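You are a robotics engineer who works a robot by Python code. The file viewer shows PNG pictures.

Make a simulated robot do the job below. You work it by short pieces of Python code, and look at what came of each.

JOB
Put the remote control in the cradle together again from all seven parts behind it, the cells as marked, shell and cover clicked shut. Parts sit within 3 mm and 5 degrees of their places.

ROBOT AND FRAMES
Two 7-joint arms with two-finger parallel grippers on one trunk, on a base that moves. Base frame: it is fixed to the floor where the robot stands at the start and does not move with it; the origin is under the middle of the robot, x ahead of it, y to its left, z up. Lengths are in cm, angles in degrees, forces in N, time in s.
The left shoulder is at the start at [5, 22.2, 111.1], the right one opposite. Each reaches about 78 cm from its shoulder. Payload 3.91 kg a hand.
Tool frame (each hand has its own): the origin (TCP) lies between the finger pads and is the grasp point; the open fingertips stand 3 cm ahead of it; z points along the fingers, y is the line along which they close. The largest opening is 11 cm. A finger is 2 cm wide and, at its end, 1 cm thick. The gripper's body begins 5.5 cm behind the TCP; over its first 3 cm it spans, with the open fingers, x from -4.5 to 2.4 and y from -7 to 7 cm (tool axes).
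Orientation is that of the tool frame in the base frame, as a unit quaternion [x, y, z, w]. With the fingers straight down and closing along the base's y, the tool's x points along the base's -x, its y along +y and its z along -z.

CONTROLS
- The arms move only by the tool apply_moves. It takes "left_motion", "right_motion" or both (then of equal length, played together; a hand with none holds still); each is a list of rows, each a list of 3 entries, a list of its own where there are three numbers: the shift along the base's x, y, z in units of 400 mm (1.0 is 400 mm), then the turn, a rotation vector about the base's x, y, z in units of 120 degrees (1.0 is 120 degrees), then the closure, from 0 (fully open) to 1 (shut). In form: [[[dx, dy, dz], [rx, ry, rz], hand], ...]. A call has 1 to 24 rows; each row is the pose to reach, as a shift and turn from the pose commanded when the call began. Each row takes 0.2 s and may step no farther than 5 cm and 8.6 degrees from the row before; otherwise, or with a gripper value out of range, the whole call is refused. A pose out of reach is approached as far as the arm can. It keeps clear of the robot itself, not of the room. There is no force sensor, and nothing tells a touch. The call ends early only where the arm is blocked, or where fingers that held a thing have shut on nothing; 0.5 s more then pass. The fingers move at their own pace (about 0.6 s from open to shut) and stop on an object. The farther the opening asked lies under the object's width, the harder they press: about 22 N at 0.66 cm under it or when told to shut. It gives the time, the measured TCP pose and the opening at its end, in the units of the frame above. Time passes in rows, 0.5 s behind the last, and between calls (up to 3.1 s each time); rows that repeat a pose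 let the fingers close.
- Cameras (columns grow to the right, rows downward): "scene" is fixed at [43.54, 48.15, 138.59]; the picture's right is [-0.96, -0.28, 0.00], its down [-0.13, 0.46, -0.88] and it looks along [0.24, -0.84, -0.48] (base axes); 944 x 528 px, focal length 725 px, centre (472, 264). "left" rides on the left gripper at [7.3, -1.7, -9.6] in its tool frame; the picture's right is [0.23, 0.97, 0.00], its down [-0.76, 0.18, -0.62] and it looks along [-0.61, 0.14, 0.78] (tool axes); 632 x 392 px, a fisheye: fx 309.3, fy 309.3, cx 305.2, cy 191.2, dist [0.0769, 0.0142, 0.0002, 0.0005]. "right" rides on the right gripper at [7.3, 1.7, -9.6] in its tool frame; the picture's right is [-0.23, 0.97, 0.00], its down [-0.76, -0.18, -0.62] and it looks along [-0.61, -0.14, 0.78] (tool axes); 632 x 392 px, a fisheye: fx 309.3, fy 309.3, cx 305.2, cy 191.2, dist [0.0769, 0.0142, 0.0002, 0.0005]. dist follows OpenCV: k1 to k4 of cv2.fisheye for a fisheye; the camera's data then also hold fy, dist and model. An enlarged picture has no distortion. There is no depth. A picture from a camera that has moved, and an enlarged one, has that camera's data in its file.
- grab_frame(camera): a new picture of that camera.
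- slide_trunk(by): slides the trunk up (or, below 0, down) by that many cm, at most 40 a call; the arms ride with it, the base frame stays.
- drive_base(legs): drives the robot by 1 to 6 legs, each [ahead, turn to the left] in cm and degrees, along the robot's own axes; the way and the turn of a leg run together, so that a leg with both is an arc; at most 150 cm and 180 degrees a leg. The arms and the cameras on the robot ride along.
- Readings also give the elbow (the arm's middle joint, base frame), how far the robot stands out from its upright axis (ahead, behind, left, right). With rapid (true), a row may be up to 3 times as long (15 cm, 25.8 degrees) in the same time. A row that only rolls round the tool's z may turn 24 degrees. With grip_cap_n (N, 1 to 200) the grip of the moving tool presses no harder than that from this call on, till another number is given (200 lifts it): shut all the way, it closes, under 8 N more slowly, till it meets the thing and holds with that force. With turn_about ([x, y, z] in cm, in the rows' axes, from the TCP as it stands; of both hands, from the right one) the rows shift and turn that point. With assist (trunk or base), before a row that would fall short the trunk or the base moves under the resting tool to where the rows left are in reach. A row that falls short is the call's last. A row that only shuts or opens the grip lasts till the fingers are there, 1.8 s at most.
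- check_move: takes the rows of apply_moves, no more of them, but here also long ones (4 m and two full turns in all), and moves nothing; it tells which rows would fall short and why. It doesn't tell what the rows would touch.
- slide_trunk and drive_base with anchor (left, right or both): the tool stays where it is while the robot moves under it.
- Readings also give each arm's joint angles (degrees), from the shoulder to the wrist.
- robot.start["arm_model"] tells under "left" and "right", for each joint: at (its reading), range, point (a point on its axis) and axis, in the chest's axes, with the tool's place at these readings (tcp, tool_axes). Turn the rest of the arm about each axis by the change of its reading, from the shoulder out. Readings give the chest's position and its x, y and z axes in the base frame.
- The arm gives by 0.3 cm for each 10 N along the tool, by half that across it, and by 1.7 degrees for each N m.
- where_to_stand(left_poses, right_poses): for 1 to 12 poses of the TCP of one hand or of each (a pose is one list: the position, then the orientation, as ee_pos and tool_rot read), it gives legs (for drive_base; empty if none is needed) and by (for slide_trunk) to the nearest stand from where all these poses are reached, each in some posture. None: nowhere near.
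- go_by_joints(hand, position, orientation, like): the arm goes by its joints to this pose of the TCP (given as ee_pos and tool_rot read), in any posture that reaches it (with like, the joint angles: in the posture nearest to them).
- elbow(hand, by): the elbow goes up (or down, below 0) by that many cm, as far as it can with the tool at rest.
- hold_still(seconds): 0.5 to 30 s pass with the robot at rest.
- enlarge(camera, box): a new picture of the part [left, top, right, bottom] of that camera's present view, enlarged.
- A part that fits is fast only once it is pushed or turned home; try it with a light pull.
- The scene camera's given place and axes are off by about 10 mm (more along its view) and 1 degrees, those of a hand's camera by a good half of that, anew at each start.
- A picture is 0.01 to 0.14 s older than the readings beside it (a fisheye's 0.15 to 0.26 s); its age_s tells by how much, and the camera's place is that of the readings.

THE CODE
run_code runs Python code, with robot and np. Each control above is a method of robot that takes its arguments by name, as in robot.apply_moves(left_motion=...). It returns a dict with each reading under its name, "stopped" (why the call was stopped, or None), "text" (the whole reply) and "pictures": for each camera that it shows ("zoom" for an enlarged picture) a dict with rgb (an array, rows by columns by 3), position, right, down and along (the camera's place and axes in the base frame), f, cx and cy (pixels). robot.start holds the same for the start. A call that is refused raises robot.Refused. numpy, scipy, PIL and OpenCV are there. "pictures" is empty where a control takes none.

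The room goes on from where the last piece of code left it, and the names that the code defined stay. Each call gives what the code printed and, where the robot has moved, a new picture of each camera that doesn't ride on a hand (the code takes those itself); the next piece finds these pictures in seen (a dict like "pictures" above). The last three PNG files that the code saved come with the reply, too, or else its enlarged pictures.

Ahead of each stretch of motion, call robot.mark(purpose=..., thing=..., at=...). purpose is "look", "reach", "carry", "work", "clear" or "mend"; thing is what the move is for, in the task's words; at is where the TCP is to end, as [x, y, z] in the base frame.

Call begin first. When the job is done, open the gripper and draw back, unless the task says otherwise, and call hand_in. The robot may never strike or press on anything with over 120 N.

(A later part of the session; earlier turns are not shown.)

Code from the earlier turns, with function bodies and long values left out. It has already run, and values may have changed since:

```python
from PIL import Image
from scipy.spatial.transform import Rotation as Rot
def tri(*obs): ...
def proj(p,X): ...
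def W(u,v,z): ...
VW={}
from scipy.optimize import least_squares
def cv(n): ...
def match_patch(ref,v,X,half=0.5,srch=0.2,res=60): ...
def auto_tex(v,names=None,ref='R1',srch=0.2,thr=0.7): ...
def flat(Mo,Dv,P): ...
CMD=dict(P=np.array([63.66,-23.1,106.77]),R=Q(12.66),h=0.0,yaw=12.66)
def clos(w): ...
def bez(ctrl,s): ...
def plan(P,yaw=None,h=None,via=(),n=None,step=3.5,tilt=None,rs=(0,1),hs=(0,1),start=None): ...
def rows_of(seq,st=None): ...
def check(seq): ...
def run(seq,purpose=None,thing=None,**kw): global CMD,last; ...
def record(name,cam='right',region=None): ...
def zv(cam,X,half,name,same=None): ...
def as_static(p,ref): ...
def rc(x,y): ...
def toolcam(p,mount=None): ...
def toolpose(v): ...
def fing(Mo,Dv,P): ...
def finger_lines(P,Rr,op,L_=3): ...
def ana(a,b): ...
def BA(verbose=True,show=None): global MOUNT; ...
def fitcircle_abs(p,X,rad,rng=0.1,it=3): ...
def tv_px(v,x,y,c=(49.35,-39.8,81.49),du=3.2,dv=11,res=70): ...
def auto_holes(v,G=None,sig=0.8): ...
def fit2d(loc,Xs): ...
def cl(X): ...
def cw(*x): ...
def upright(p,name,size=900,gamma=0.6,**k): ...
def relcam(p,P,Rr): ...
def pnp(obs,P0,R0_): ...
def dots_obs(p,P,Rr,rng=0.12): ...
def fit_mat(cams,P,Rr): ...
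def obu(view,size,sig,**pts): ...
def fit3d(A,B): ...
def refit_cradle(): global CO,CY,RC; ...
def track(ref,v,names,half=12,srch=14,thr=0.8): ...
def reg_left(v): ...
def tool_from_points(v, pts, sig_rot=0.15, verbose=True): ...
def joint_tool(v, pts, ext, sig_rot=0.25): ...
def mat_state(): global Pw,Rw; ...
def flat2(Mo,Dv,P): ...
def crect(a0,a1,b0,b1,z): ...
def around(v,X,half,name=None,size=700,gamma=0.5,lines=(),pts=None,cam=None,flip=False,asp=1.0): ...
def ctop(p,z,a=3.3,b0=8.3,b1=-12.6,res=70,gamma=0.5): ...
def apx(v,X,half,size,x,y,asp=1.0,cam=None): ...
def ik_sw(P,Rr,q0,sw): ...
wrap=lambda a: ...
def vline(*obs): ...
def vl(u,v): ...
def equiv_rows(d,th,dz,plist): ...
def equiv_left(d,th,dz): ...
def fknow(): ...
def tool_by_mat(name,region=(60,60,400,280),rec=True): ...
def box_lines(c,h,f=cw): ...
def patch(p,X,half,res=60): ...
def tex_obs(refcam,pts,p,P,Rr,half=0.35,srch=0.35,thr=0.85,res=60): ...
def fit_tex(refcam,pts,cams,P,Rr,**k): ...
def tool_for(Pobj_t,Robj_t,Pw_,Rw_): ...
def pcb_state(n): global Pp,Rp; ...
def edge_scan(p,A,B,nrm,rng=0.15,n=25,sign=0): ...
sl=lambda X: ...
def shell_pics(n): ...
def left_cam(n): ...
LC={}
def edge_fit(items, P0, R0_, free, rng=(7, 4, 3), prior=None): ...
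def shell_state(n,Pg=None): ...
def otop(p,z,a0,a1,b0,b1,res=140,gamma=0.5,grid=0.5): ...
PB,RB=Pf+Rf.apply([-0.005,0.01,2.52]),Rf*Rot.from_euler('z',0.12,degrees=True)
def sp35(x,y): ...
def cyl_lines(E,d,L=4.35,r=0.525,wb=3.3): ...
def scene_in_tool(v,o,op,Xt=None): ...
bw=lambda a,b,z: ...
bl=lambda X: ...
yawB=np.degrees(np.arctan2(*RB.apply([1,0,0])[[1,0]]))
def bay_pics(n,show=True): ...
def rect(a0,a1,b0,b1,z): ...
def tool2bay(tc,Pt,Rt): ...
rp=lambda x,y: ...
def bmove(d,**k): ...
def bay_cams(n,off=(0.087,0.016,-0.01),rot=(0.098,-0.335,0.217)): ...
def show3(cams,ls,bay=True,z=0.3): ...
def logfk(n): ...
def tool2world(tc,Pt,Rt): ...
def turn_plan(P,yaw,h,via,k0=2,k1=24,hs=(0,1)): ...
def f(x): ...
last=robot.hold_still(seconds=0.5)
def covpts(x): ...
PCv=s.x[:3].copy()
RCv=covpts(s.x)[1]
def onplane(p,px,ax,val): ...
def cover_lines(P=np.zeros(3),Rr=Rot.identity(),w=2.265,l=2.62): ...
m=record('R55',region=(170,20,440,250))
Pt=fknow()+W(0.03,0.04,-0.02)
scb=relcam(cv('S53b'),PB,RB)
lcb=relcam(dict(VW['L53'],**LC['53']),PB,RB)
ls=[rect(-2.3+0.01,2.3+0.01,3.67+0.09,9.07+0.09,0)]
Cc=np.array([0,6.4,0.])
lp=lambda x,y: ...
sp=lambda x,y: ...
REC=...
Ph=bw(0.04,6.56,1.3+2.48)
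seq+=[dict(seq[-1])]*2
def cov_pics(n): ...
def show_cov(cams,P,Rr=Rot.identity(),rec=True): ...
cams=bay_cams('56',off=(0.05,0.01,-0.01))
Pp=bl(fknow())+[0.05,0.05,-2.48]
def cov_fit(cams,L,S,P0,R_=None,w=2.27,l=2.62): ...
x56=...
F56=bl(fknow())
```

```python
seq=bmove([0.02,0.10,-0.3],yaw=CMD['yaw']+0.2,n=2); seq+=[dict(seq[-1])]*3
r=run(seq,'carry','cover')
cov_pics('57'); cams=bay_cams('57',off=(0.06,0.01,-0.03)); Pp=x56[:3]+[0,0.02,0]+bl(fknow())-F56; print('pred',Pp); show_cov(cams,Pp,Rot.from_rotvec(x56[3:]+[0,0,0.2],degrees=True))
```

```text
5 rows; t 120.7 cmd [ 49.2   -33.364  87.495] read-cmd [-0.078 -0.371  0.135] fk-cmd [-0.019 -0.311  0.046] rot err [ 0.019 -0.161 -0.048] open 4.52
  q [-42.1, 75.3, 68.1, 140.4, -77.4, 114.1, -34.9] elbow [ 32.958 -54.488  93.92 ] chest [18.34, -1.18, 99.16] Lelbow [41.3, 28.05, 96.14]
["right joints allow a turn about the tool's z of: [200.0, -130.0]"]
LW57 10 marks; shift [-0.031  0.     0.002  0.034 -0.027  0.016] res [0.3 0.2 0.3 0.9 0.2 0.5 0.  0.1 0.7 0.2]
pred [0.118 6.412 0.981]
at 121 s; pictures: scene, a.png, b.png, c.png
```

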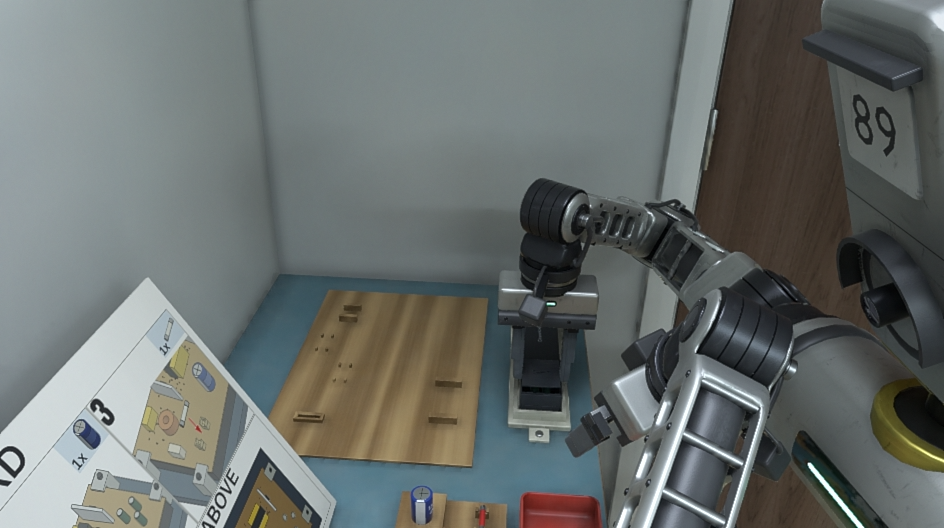

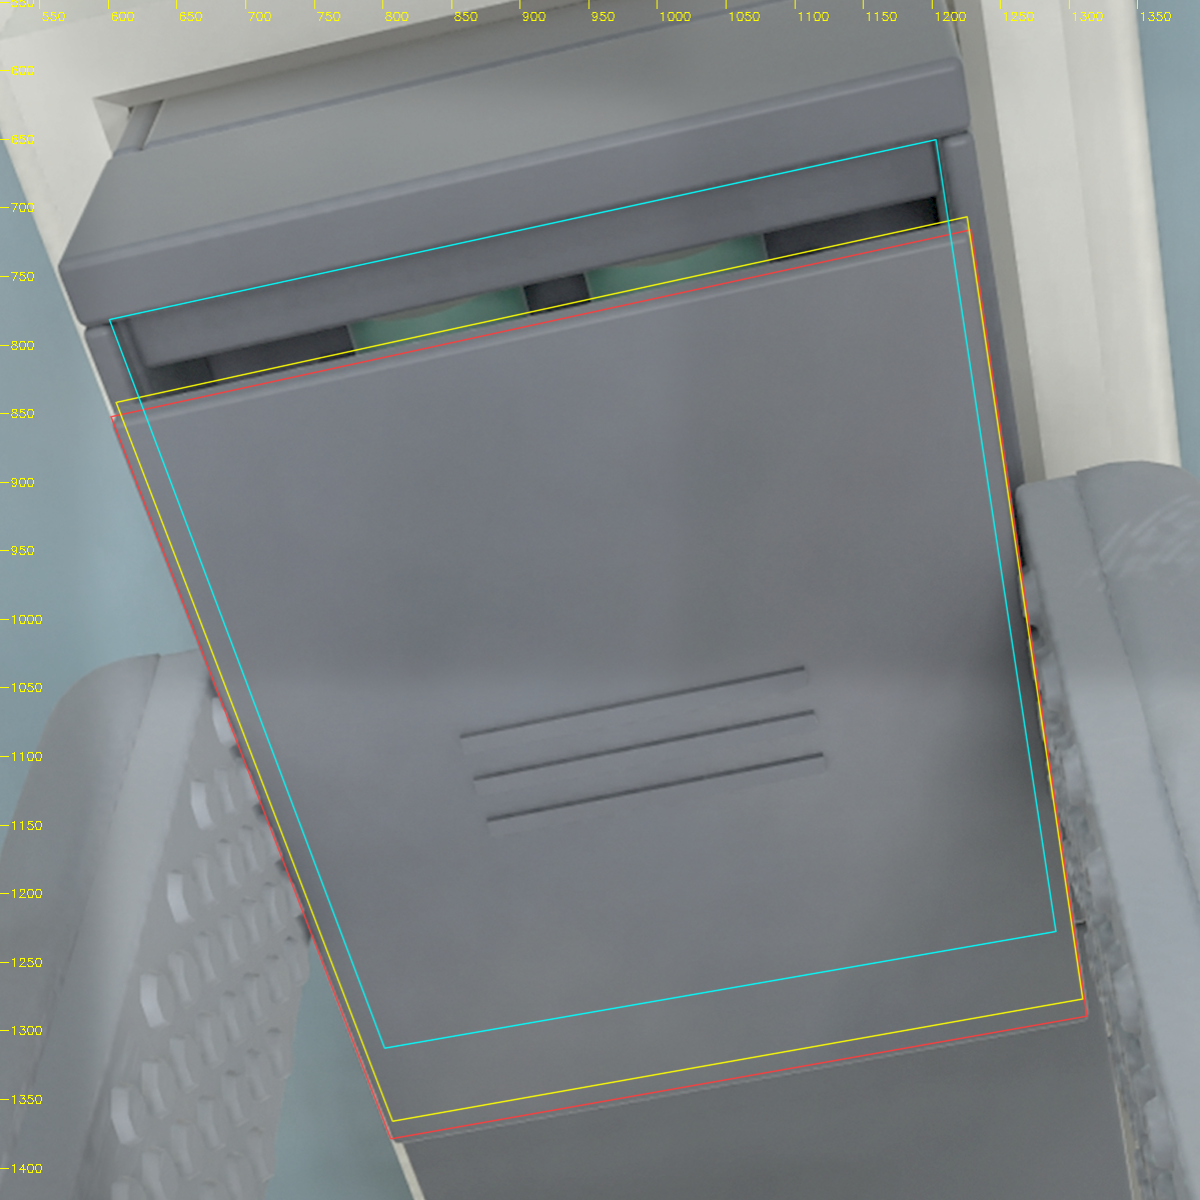

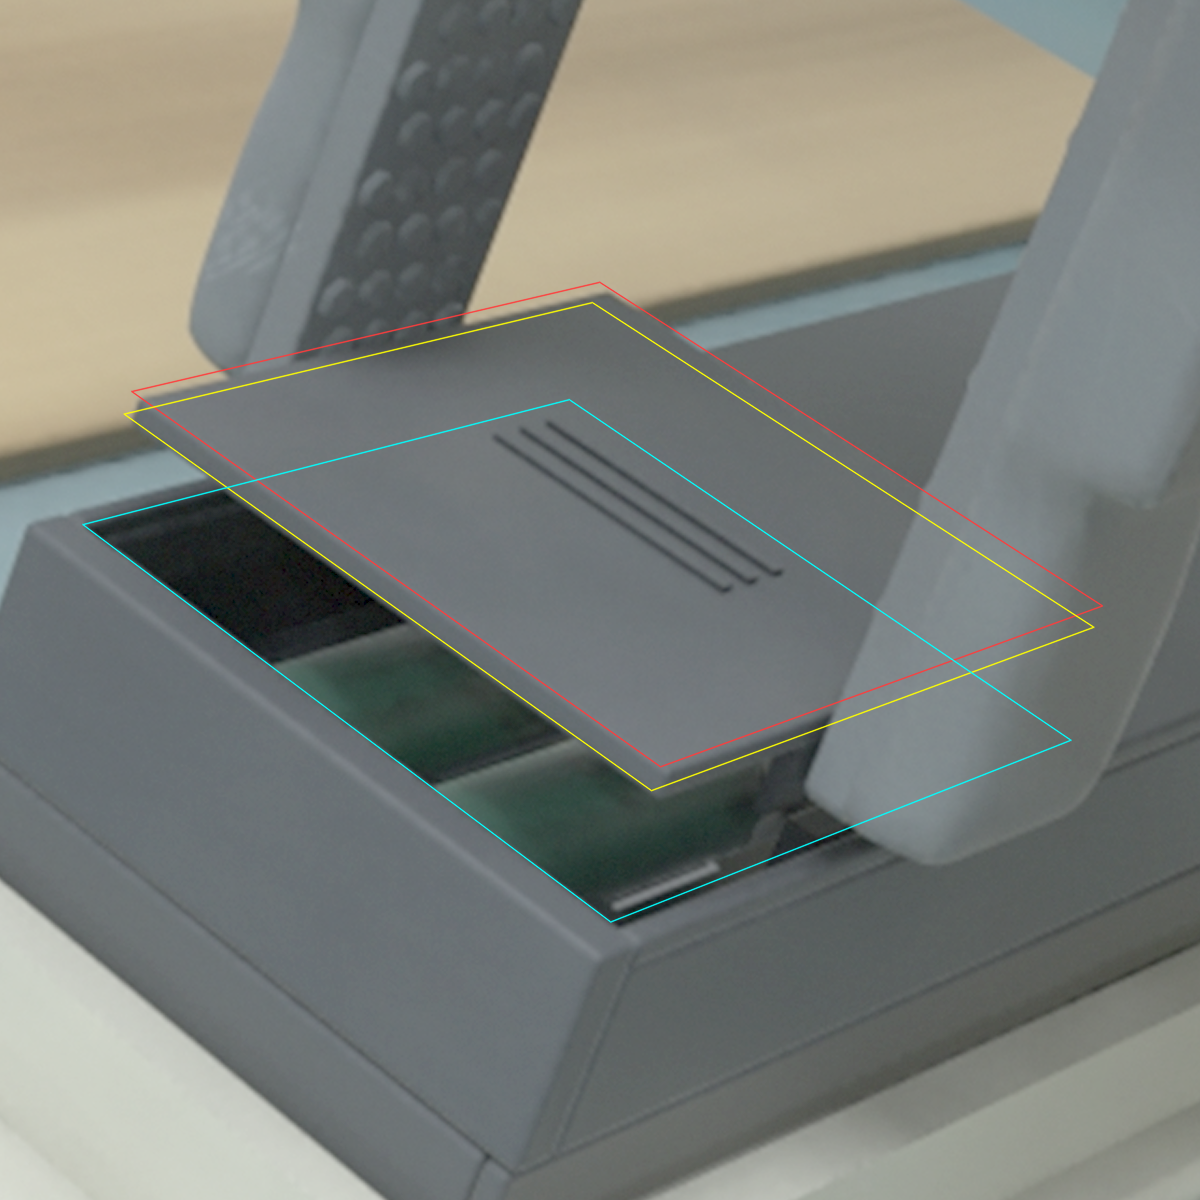

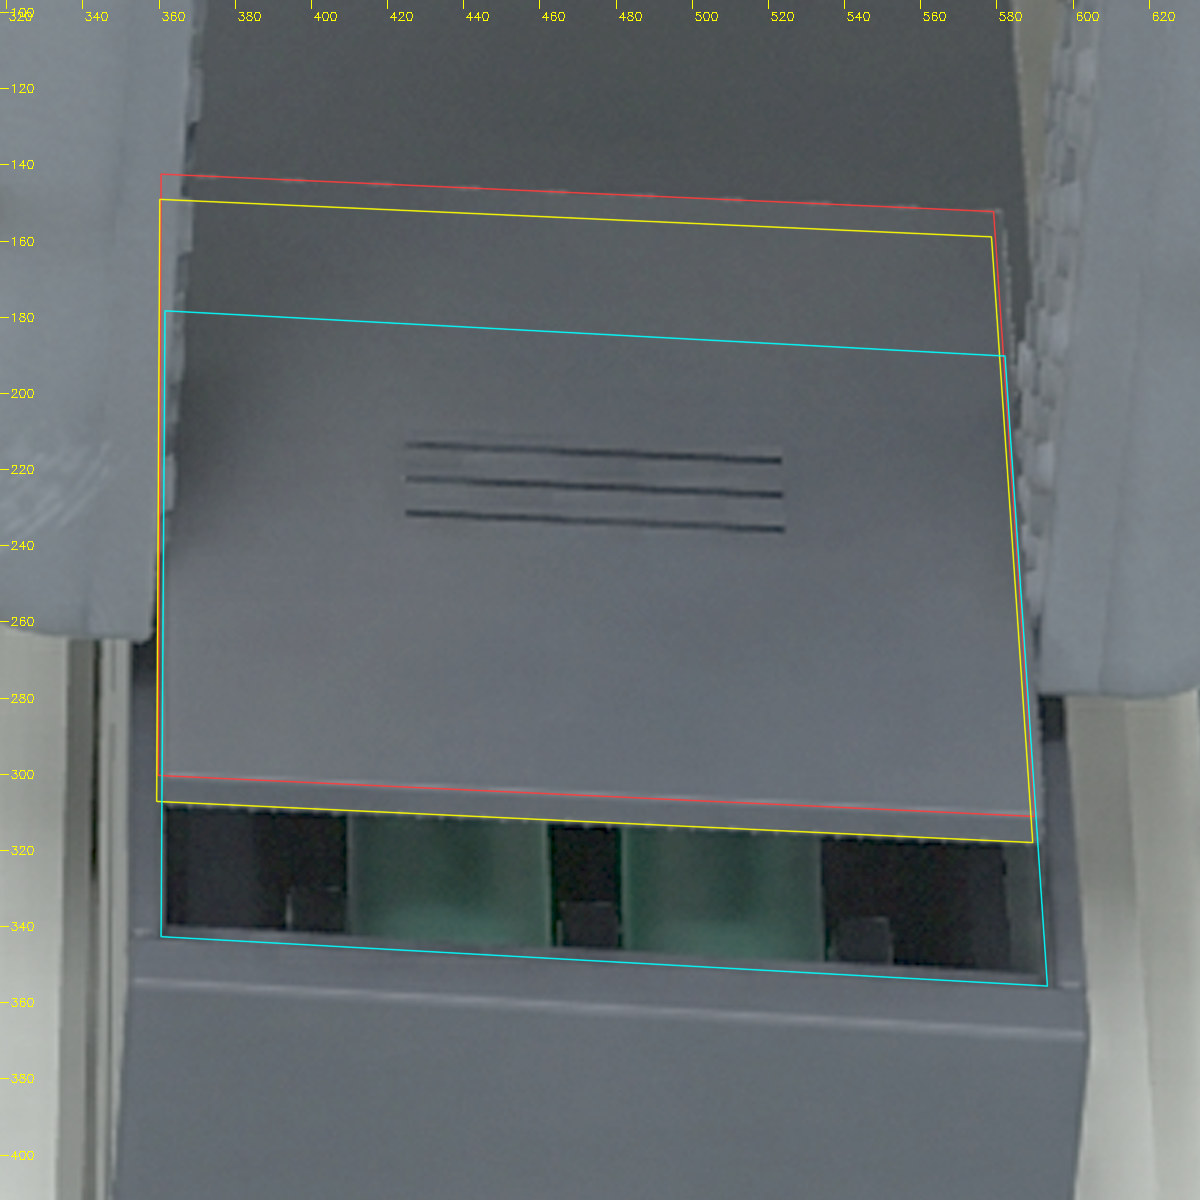

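```python
def pts_tri(cams,l,s):
    return tri((cams[1],*apx(None,np.array([0,6.5,0.3]),4,1200,1199-l[0],1199-l[1],cam=cams[1])),(cams[2],*apx(None,np.array([0,6.5,0.3]),3.2,1200,*s,cam=cams[2])))[0]
c56=bay_cams('56')
rb56=(pts_tri(c56,(765,577),(819,490))+pts_tri(c56,(532,422),(441,472)))/2; rb57=(pts_tri(cams,(726,592),(785,529))+pts_tri(cams,(494,436),(406,512)))/2
print(rb56,rb57,'centre',x56[:3]+rb57-rb56)
x57=cov_fit(cams,[((1,1,0),(140,399)),((1,-1,0),(606,291)),((-1,1,0),(668,775))],[((1,1,0),(161,775)),((-1,1,0),(1043,816)),((-1,-1,0),(1003,211))],Pp)
F57=bl(fknow())
```

```text
[-0.102  6.583  1.163] [0.07  6.684 0.966] centre [0.078 6.318 0.92 ]
cover [ 0.075  6.346  0.928 -0.131  0.711 -0.1  ] res [ 0.3 -0.2 -0.5  0.2 -0.2  0.3  0.8  0.1 -0.6  0.  -0.3  0.4]
at 121 s; pictures: none, as the robot has not moved
```

```python
P0_=CMD['P'].copy()
seq=[dict(CMD,P=P0_+RB.apply(d)) for d in([-0.06,0.09,-0.06],[-0.06,0.09,-0.2],[-0.06,0.09,-0.37])]; seq+=[dict(seq[-1])]*3
r=run(seq,'carry','cover')
cov_pics('58'); cams=bay_cams('58',off=(0.02,-0.03,-0.06)); Pp=x57[:3]+bl(fknow())-F57; print('pred',Pp); show_cov(cams,Pp,Rot.from_rotvec(x57[3:],degrees=True))
```

```text
6 rows; t 122.0 cmd [ 49.139 -33.275  87.125] read-cmd [-0.024 -0.213 -0.005] fk-cmd [-0.034 -0.312  0.049] rot err [ 0.019 -0.161 -0.048] open 4.52
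  q [-42.4, 74.9, 67.6, 140.8, -78.0, 113.6, -34.8] elbow [ 32.552 -54.286  94.32 ] chest [18.34, -1.18, 99.16] Lelbow [41.3, 28.05, 96.14]
["right joints allow a turn about the tool's z of: [200.0, -130.0]"]
LW58 10 marks; shift [-0.032  0.     0.002  0.038 -0.03   0.007] res [0.4 0.3 0.1 0.6 0.3 0.5 0.2 0.1 0.8 0.4]
pred [0.    6.435 0.562]
at 122 s; pictures: scene, a.png, b.png, c.png
```

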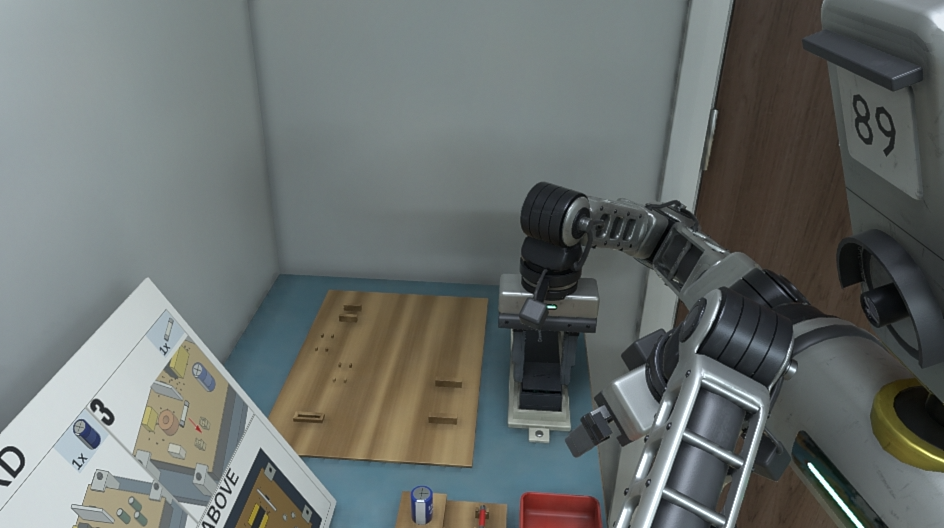

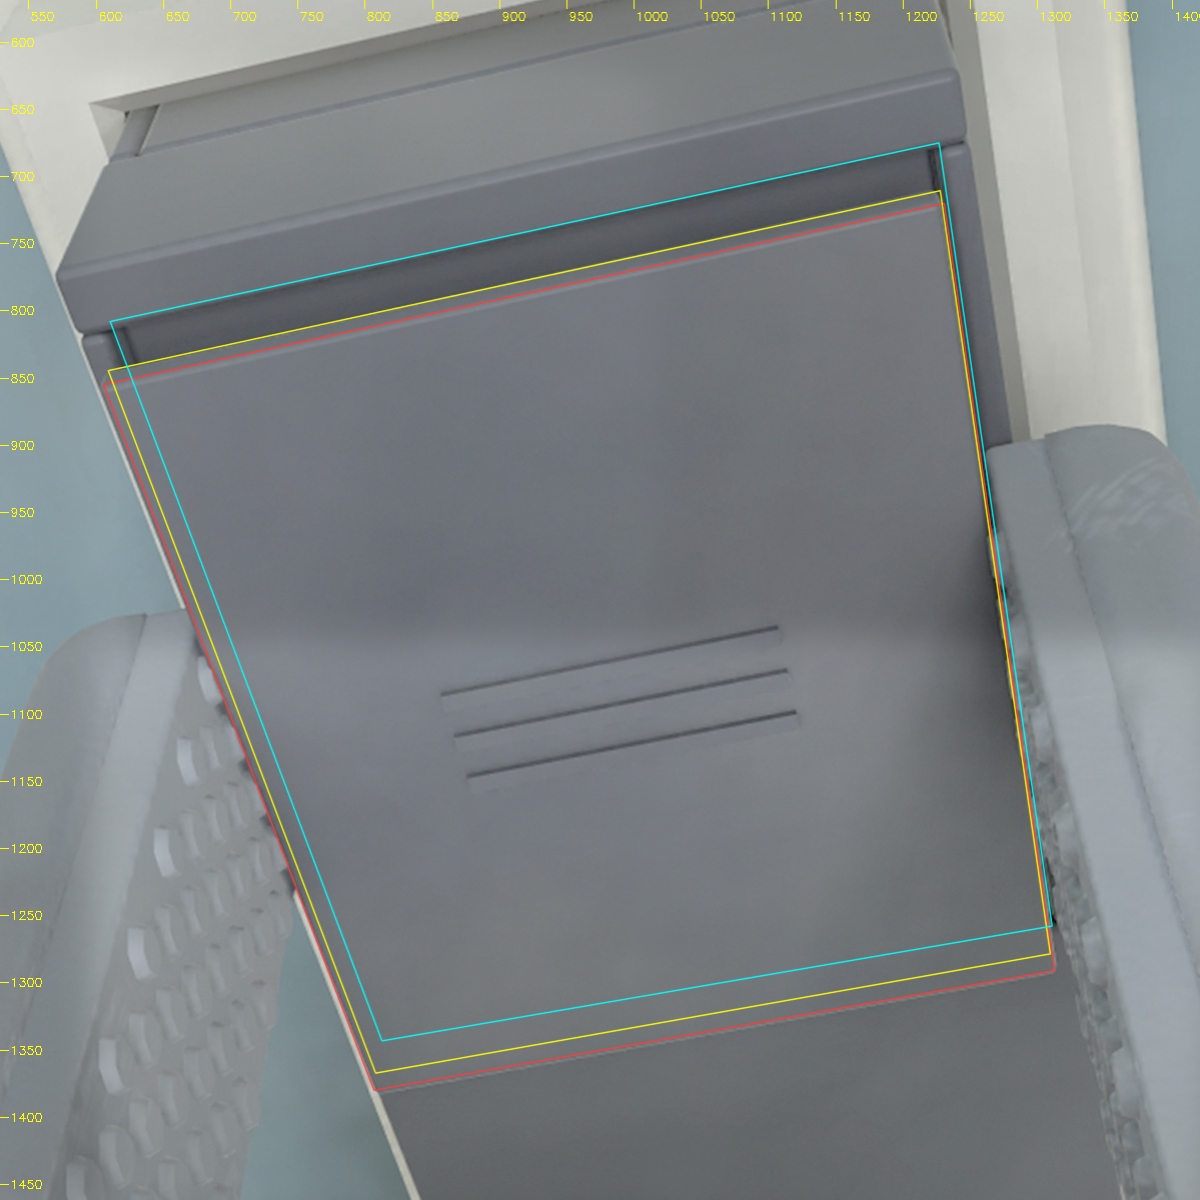

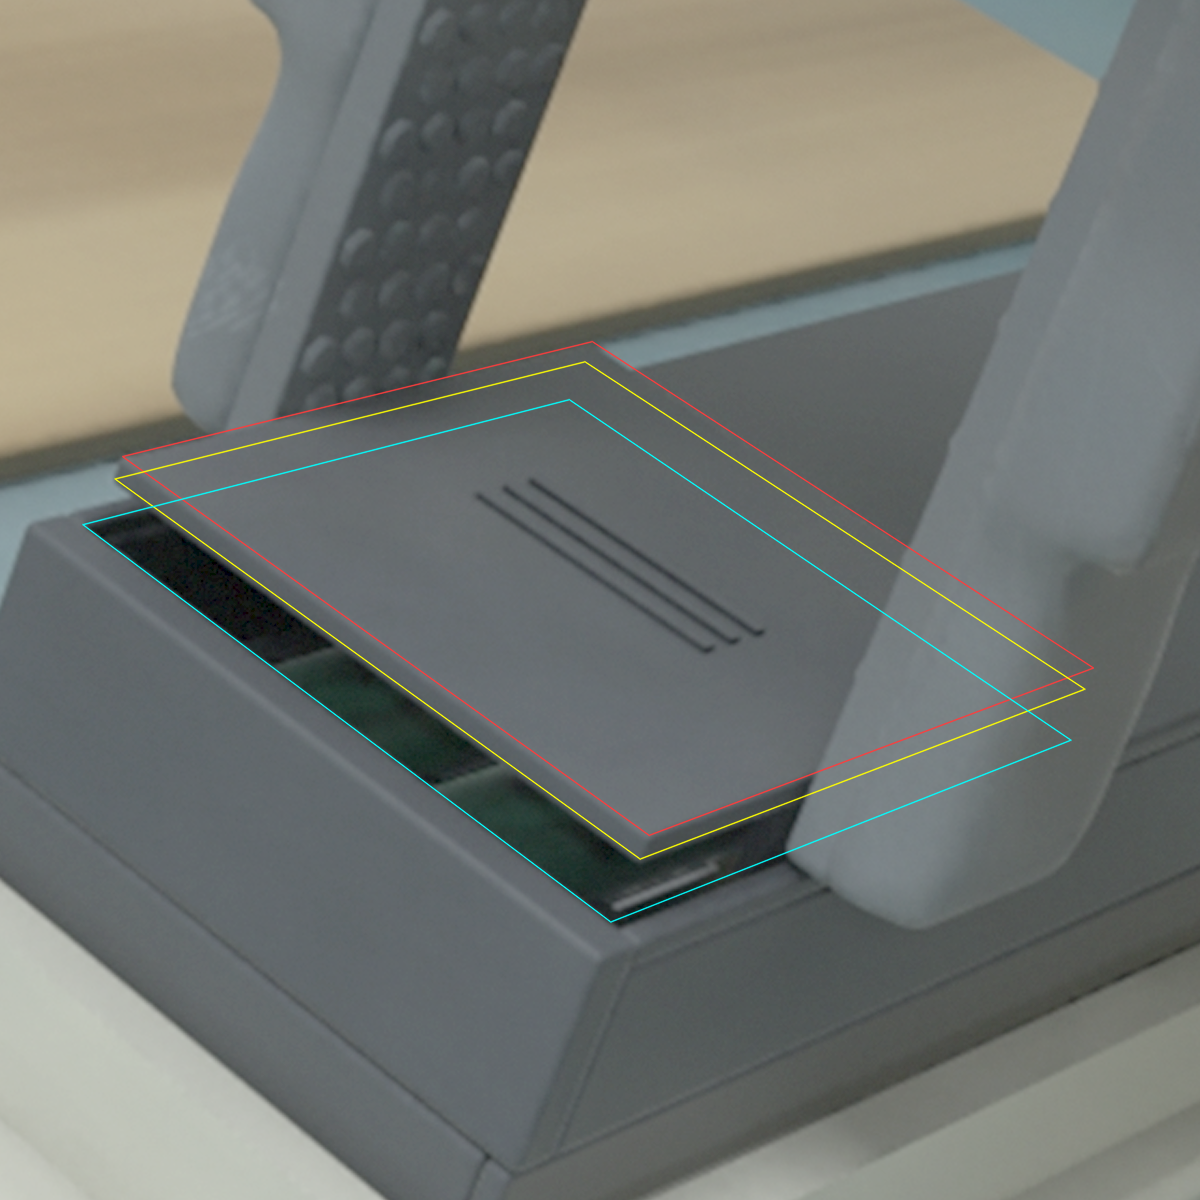

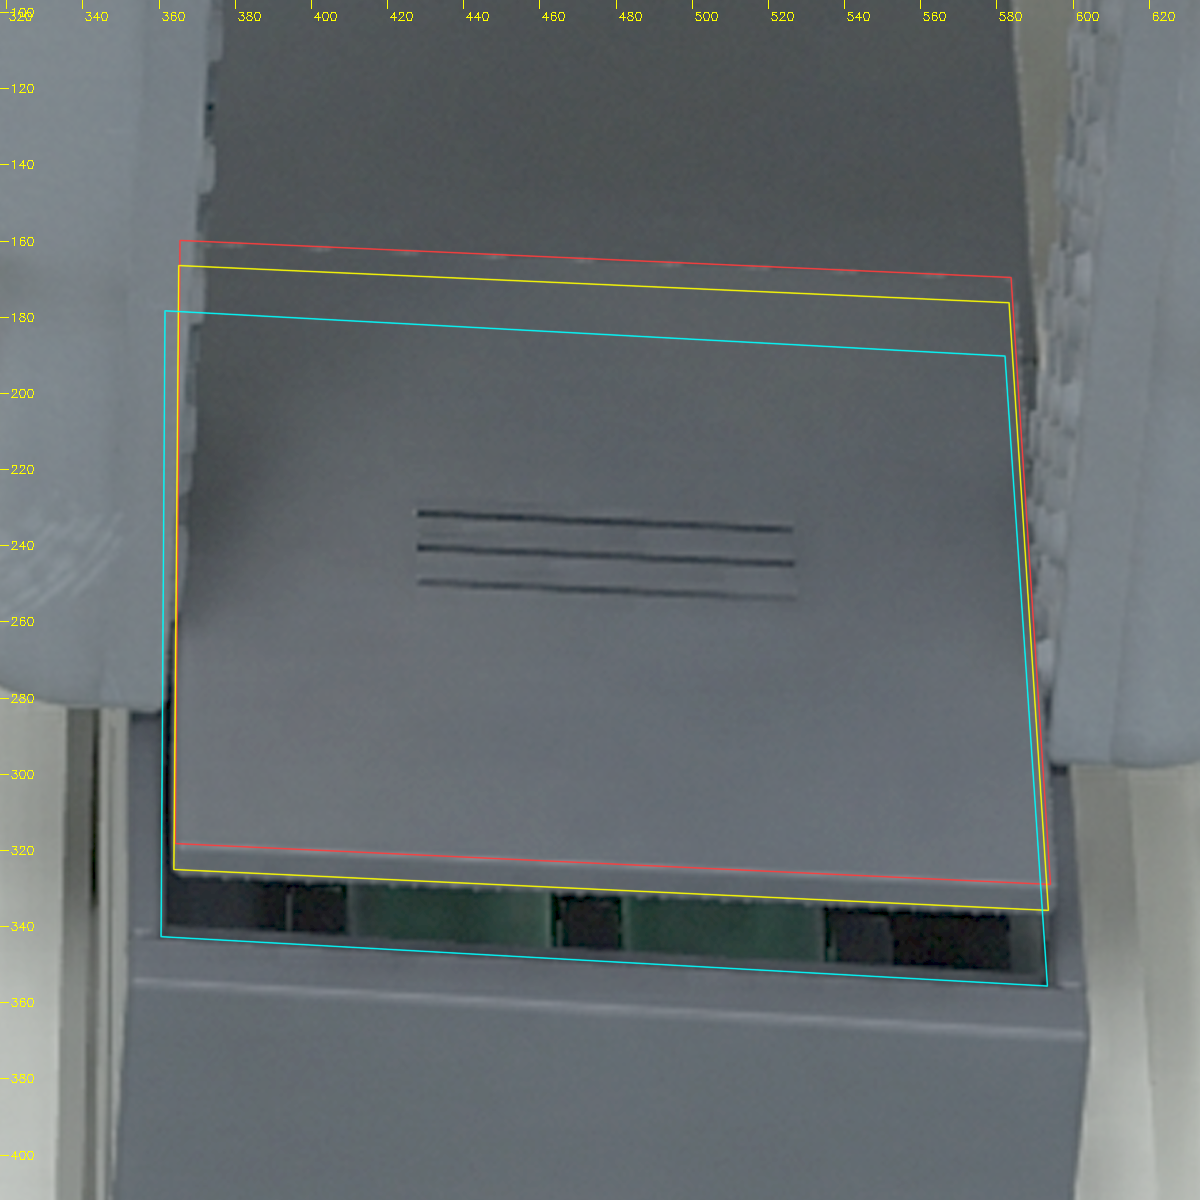

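```python
r=run([dict(CMD,h=clos(5.1))]*4,'clear','cover')
cov_pics('59'); cams=bay_cams('59',off=(0.02,-0.03,-0.06)); show_cov(cams,np.array([0.014,6.43,0.3]))
```

```text
4 rows; t 123.2 cmd [ 49.139 -33.275  87.125] read-cmd [-0.024 -0.213  0.005] fk-cmd [-0.05  -0.329  0.046] rot err [ 0.09  -0.071  0.364] open 5.14
  q [-42.3, 74.9, 67.5, 140.8, -78.0, 113.7, -35.3] elbow [ 32.552 -54.286  94.32 ] chest [18.34, -1.18, 99.16] Lelbow [41.3, 28.05, 96.14]
["right joints allow a turn about the tool's z of: [200.0, -130.0]"]
LW59 10 marks; shift [-0.037  0.005  0.01   0.04  -0.025  0.004] res [0.1 0.2 0.1 0.5 0.3 0.5 0.1 0.1 0.8 0.3]
at 123 s; pictures: scene, a.png, b.png, c.png
```

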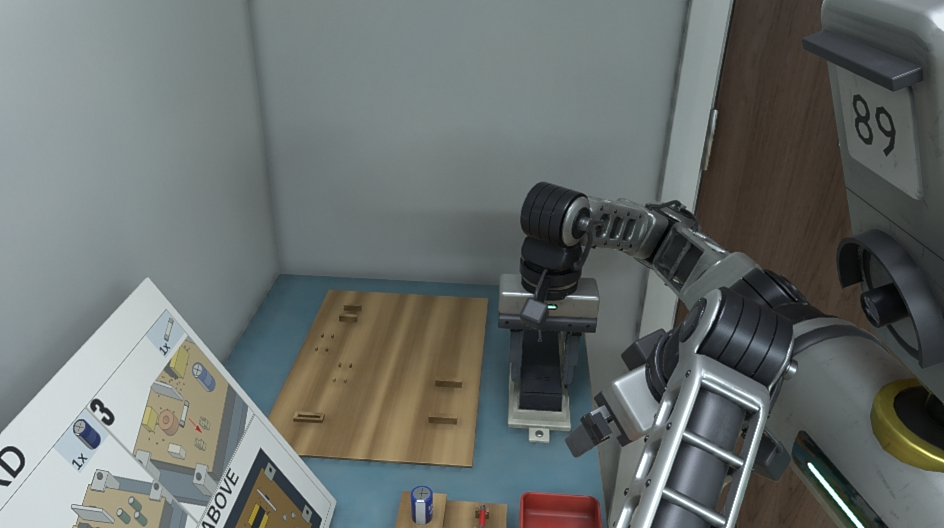

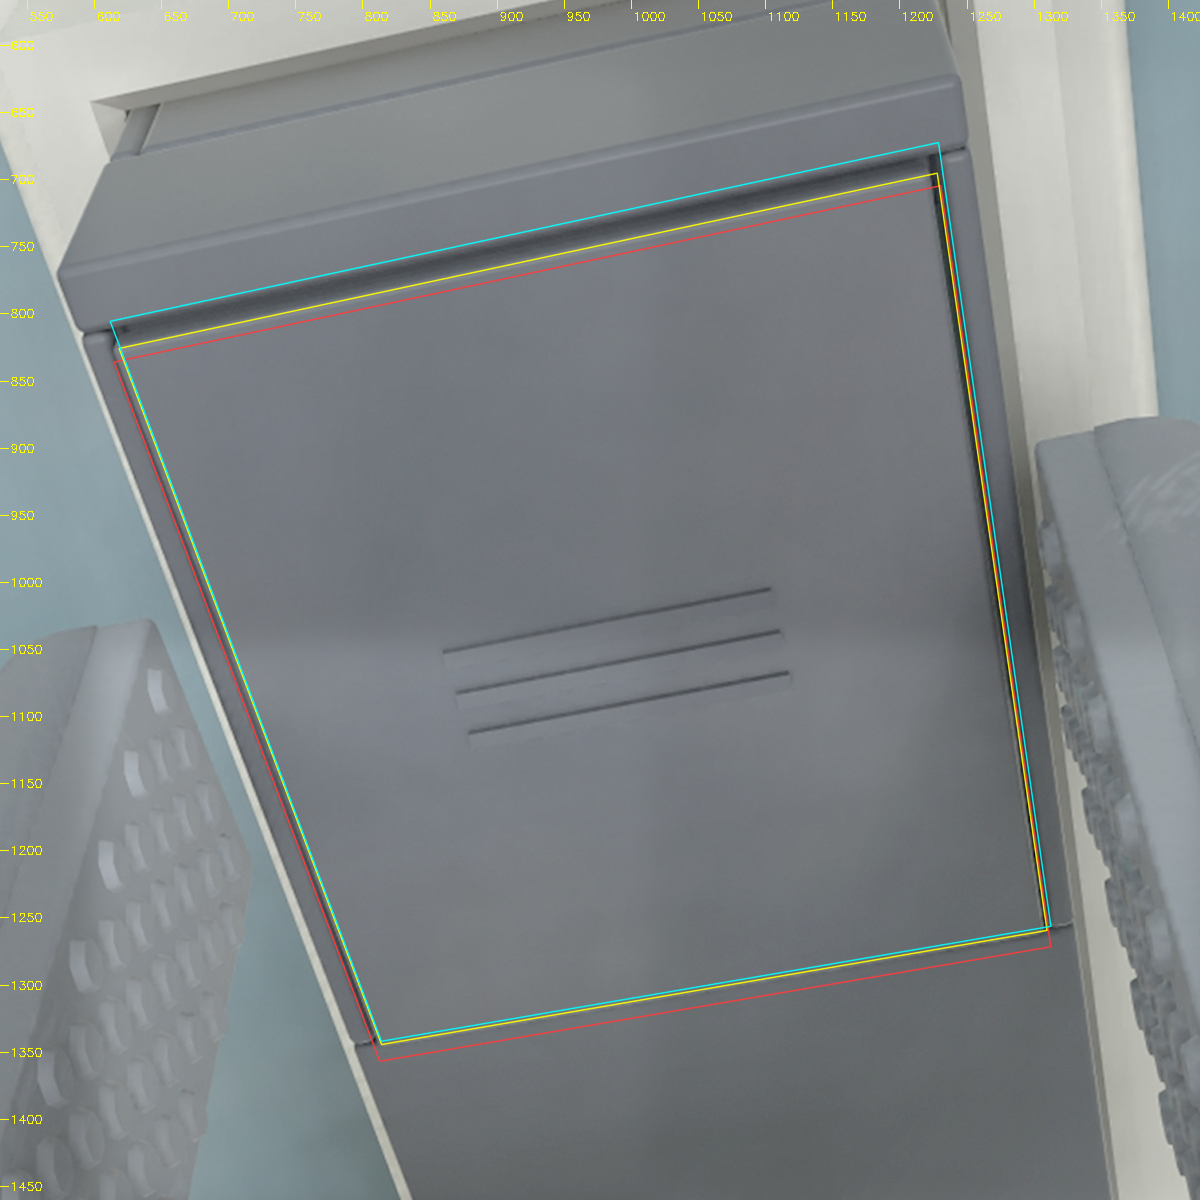

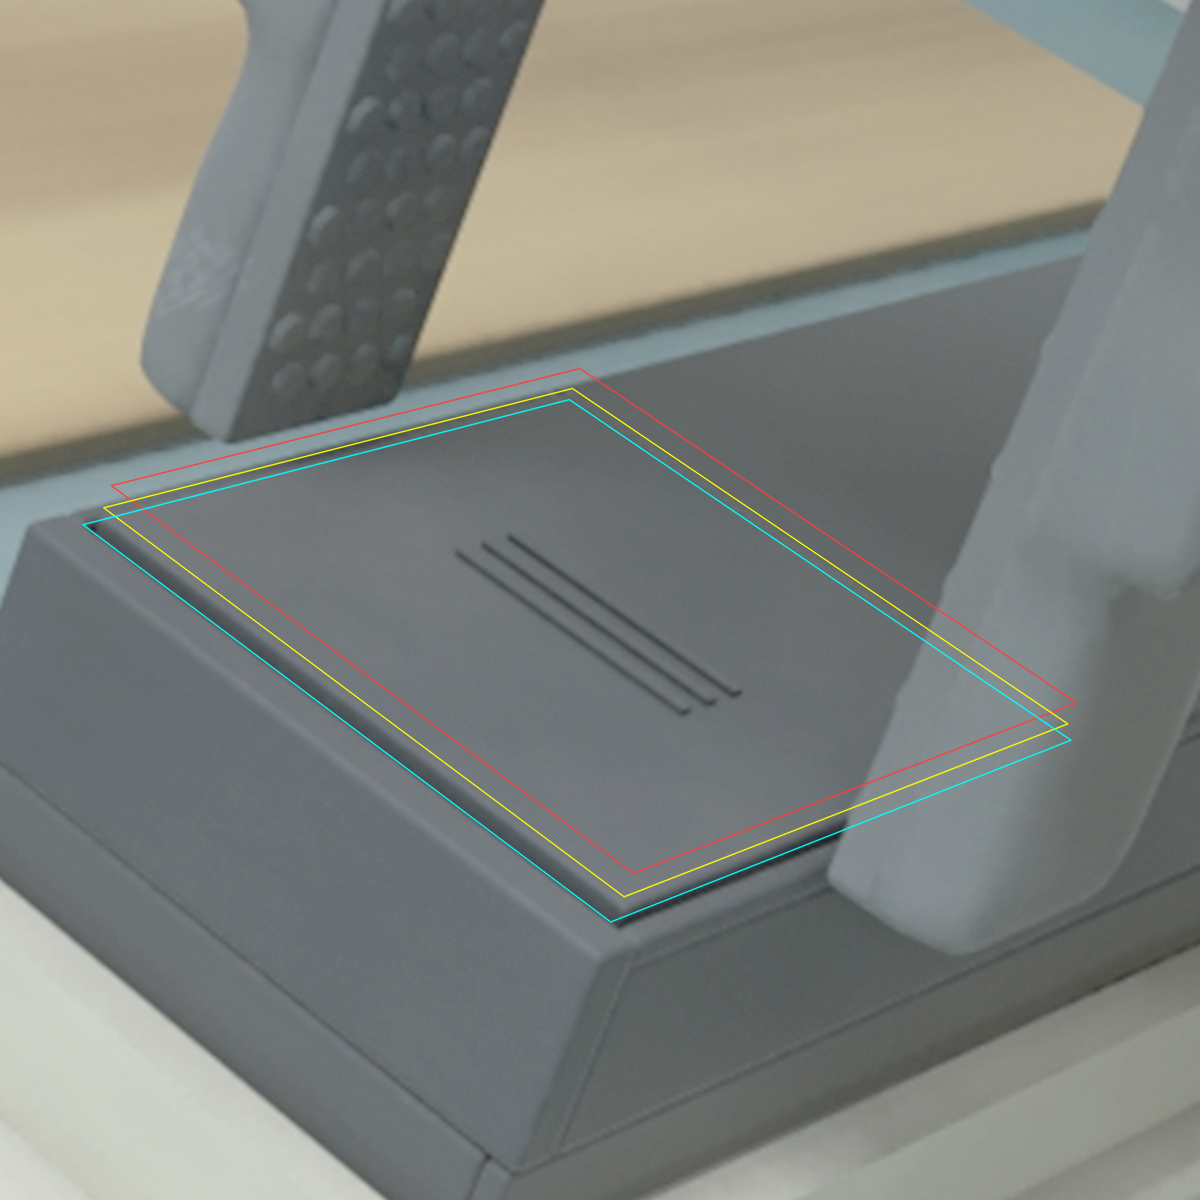

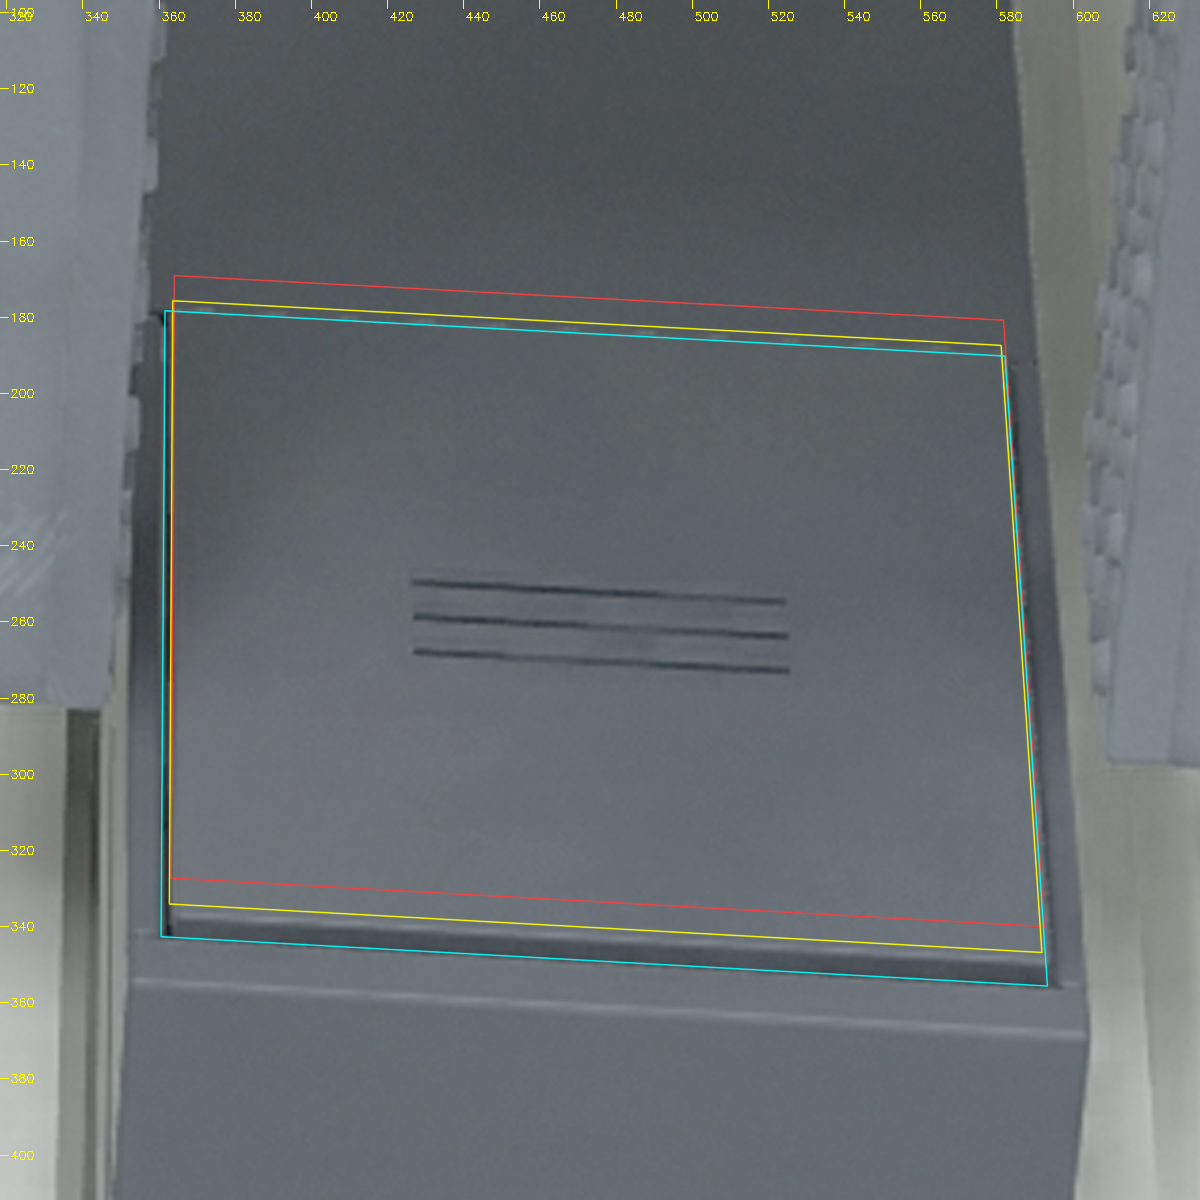

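```python
rb59=(pts_tri(cams,(685,714),(789,671))+pts_tri(cams,(457,552),(414,651)))/2; print('cover centre before',x57[:3]+rb59-rb57)
s1=bmove([0,0,0.6],n=2)
s1+=[dict(s1[-1],h=1.0)]
s3=plan(s1[-1]['P']+RB.apply([0,-0.03,-1.45]),n=5,start=s1[-1]); s3+=[dict(s3[-1])]*3
r=run(s1+s3,'work','cover',grip_cap_n=15)
print('tip z',bl(fknow())-[0,0,3.03],'cmd tip',bl(CMD['P'])[2]-3.03)
cov_pics('60'); cams=bay_cams('60',off=(0.02,-0.03,-0.06))
def show_plain(cams):
    around(None,np.array([0,7.,0.3]),3.5,'a.png',1200,cam=cams[0]); around(None,np.array([0,6.5,0.3]),4,'b.png',1200,cam=cams[1],flip=True); around(None,np.array([0,6.5,0.3]),3.2,'c.png',1200,cam=cams[2])
show_plain(cams)
```

```text
cover centre before [-0.012  6.424  0.068]
11 rows; t 127.5 cmd [ 49.139 -33.305  86.275] read-cmd [-0.057 -0.145  0.735] fk-cmd [ 0.021 -0.314  0.671] rot err [ 0.019 -0.161  0.364] open 0.0
  q [-42.2, 74.8, 66.8, 140.8, -78.6, 113.5, -35.5] elbow [ 32.85  -54.188  94.22 ] chest [18.31, -1.06, 99.23] Lelbow [41.3, 28.05, 96.14]
["right joints allow a turn about the tool's z of: [200.0, -130.0]"]
tip z [ 0.016  6.406 -0.099] cmd tip -0.7700000000000085
LW60 11 marks; shift [-0.116  0.033  0.012  0.014 -0.044 -0.009] res [0.3 0.2 0.2 0.1 0.3 0.5 0.1 0.5 0.9 0.6 0.2]
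at 128 s; pictures: scene, a.png, b.png, c.png
```

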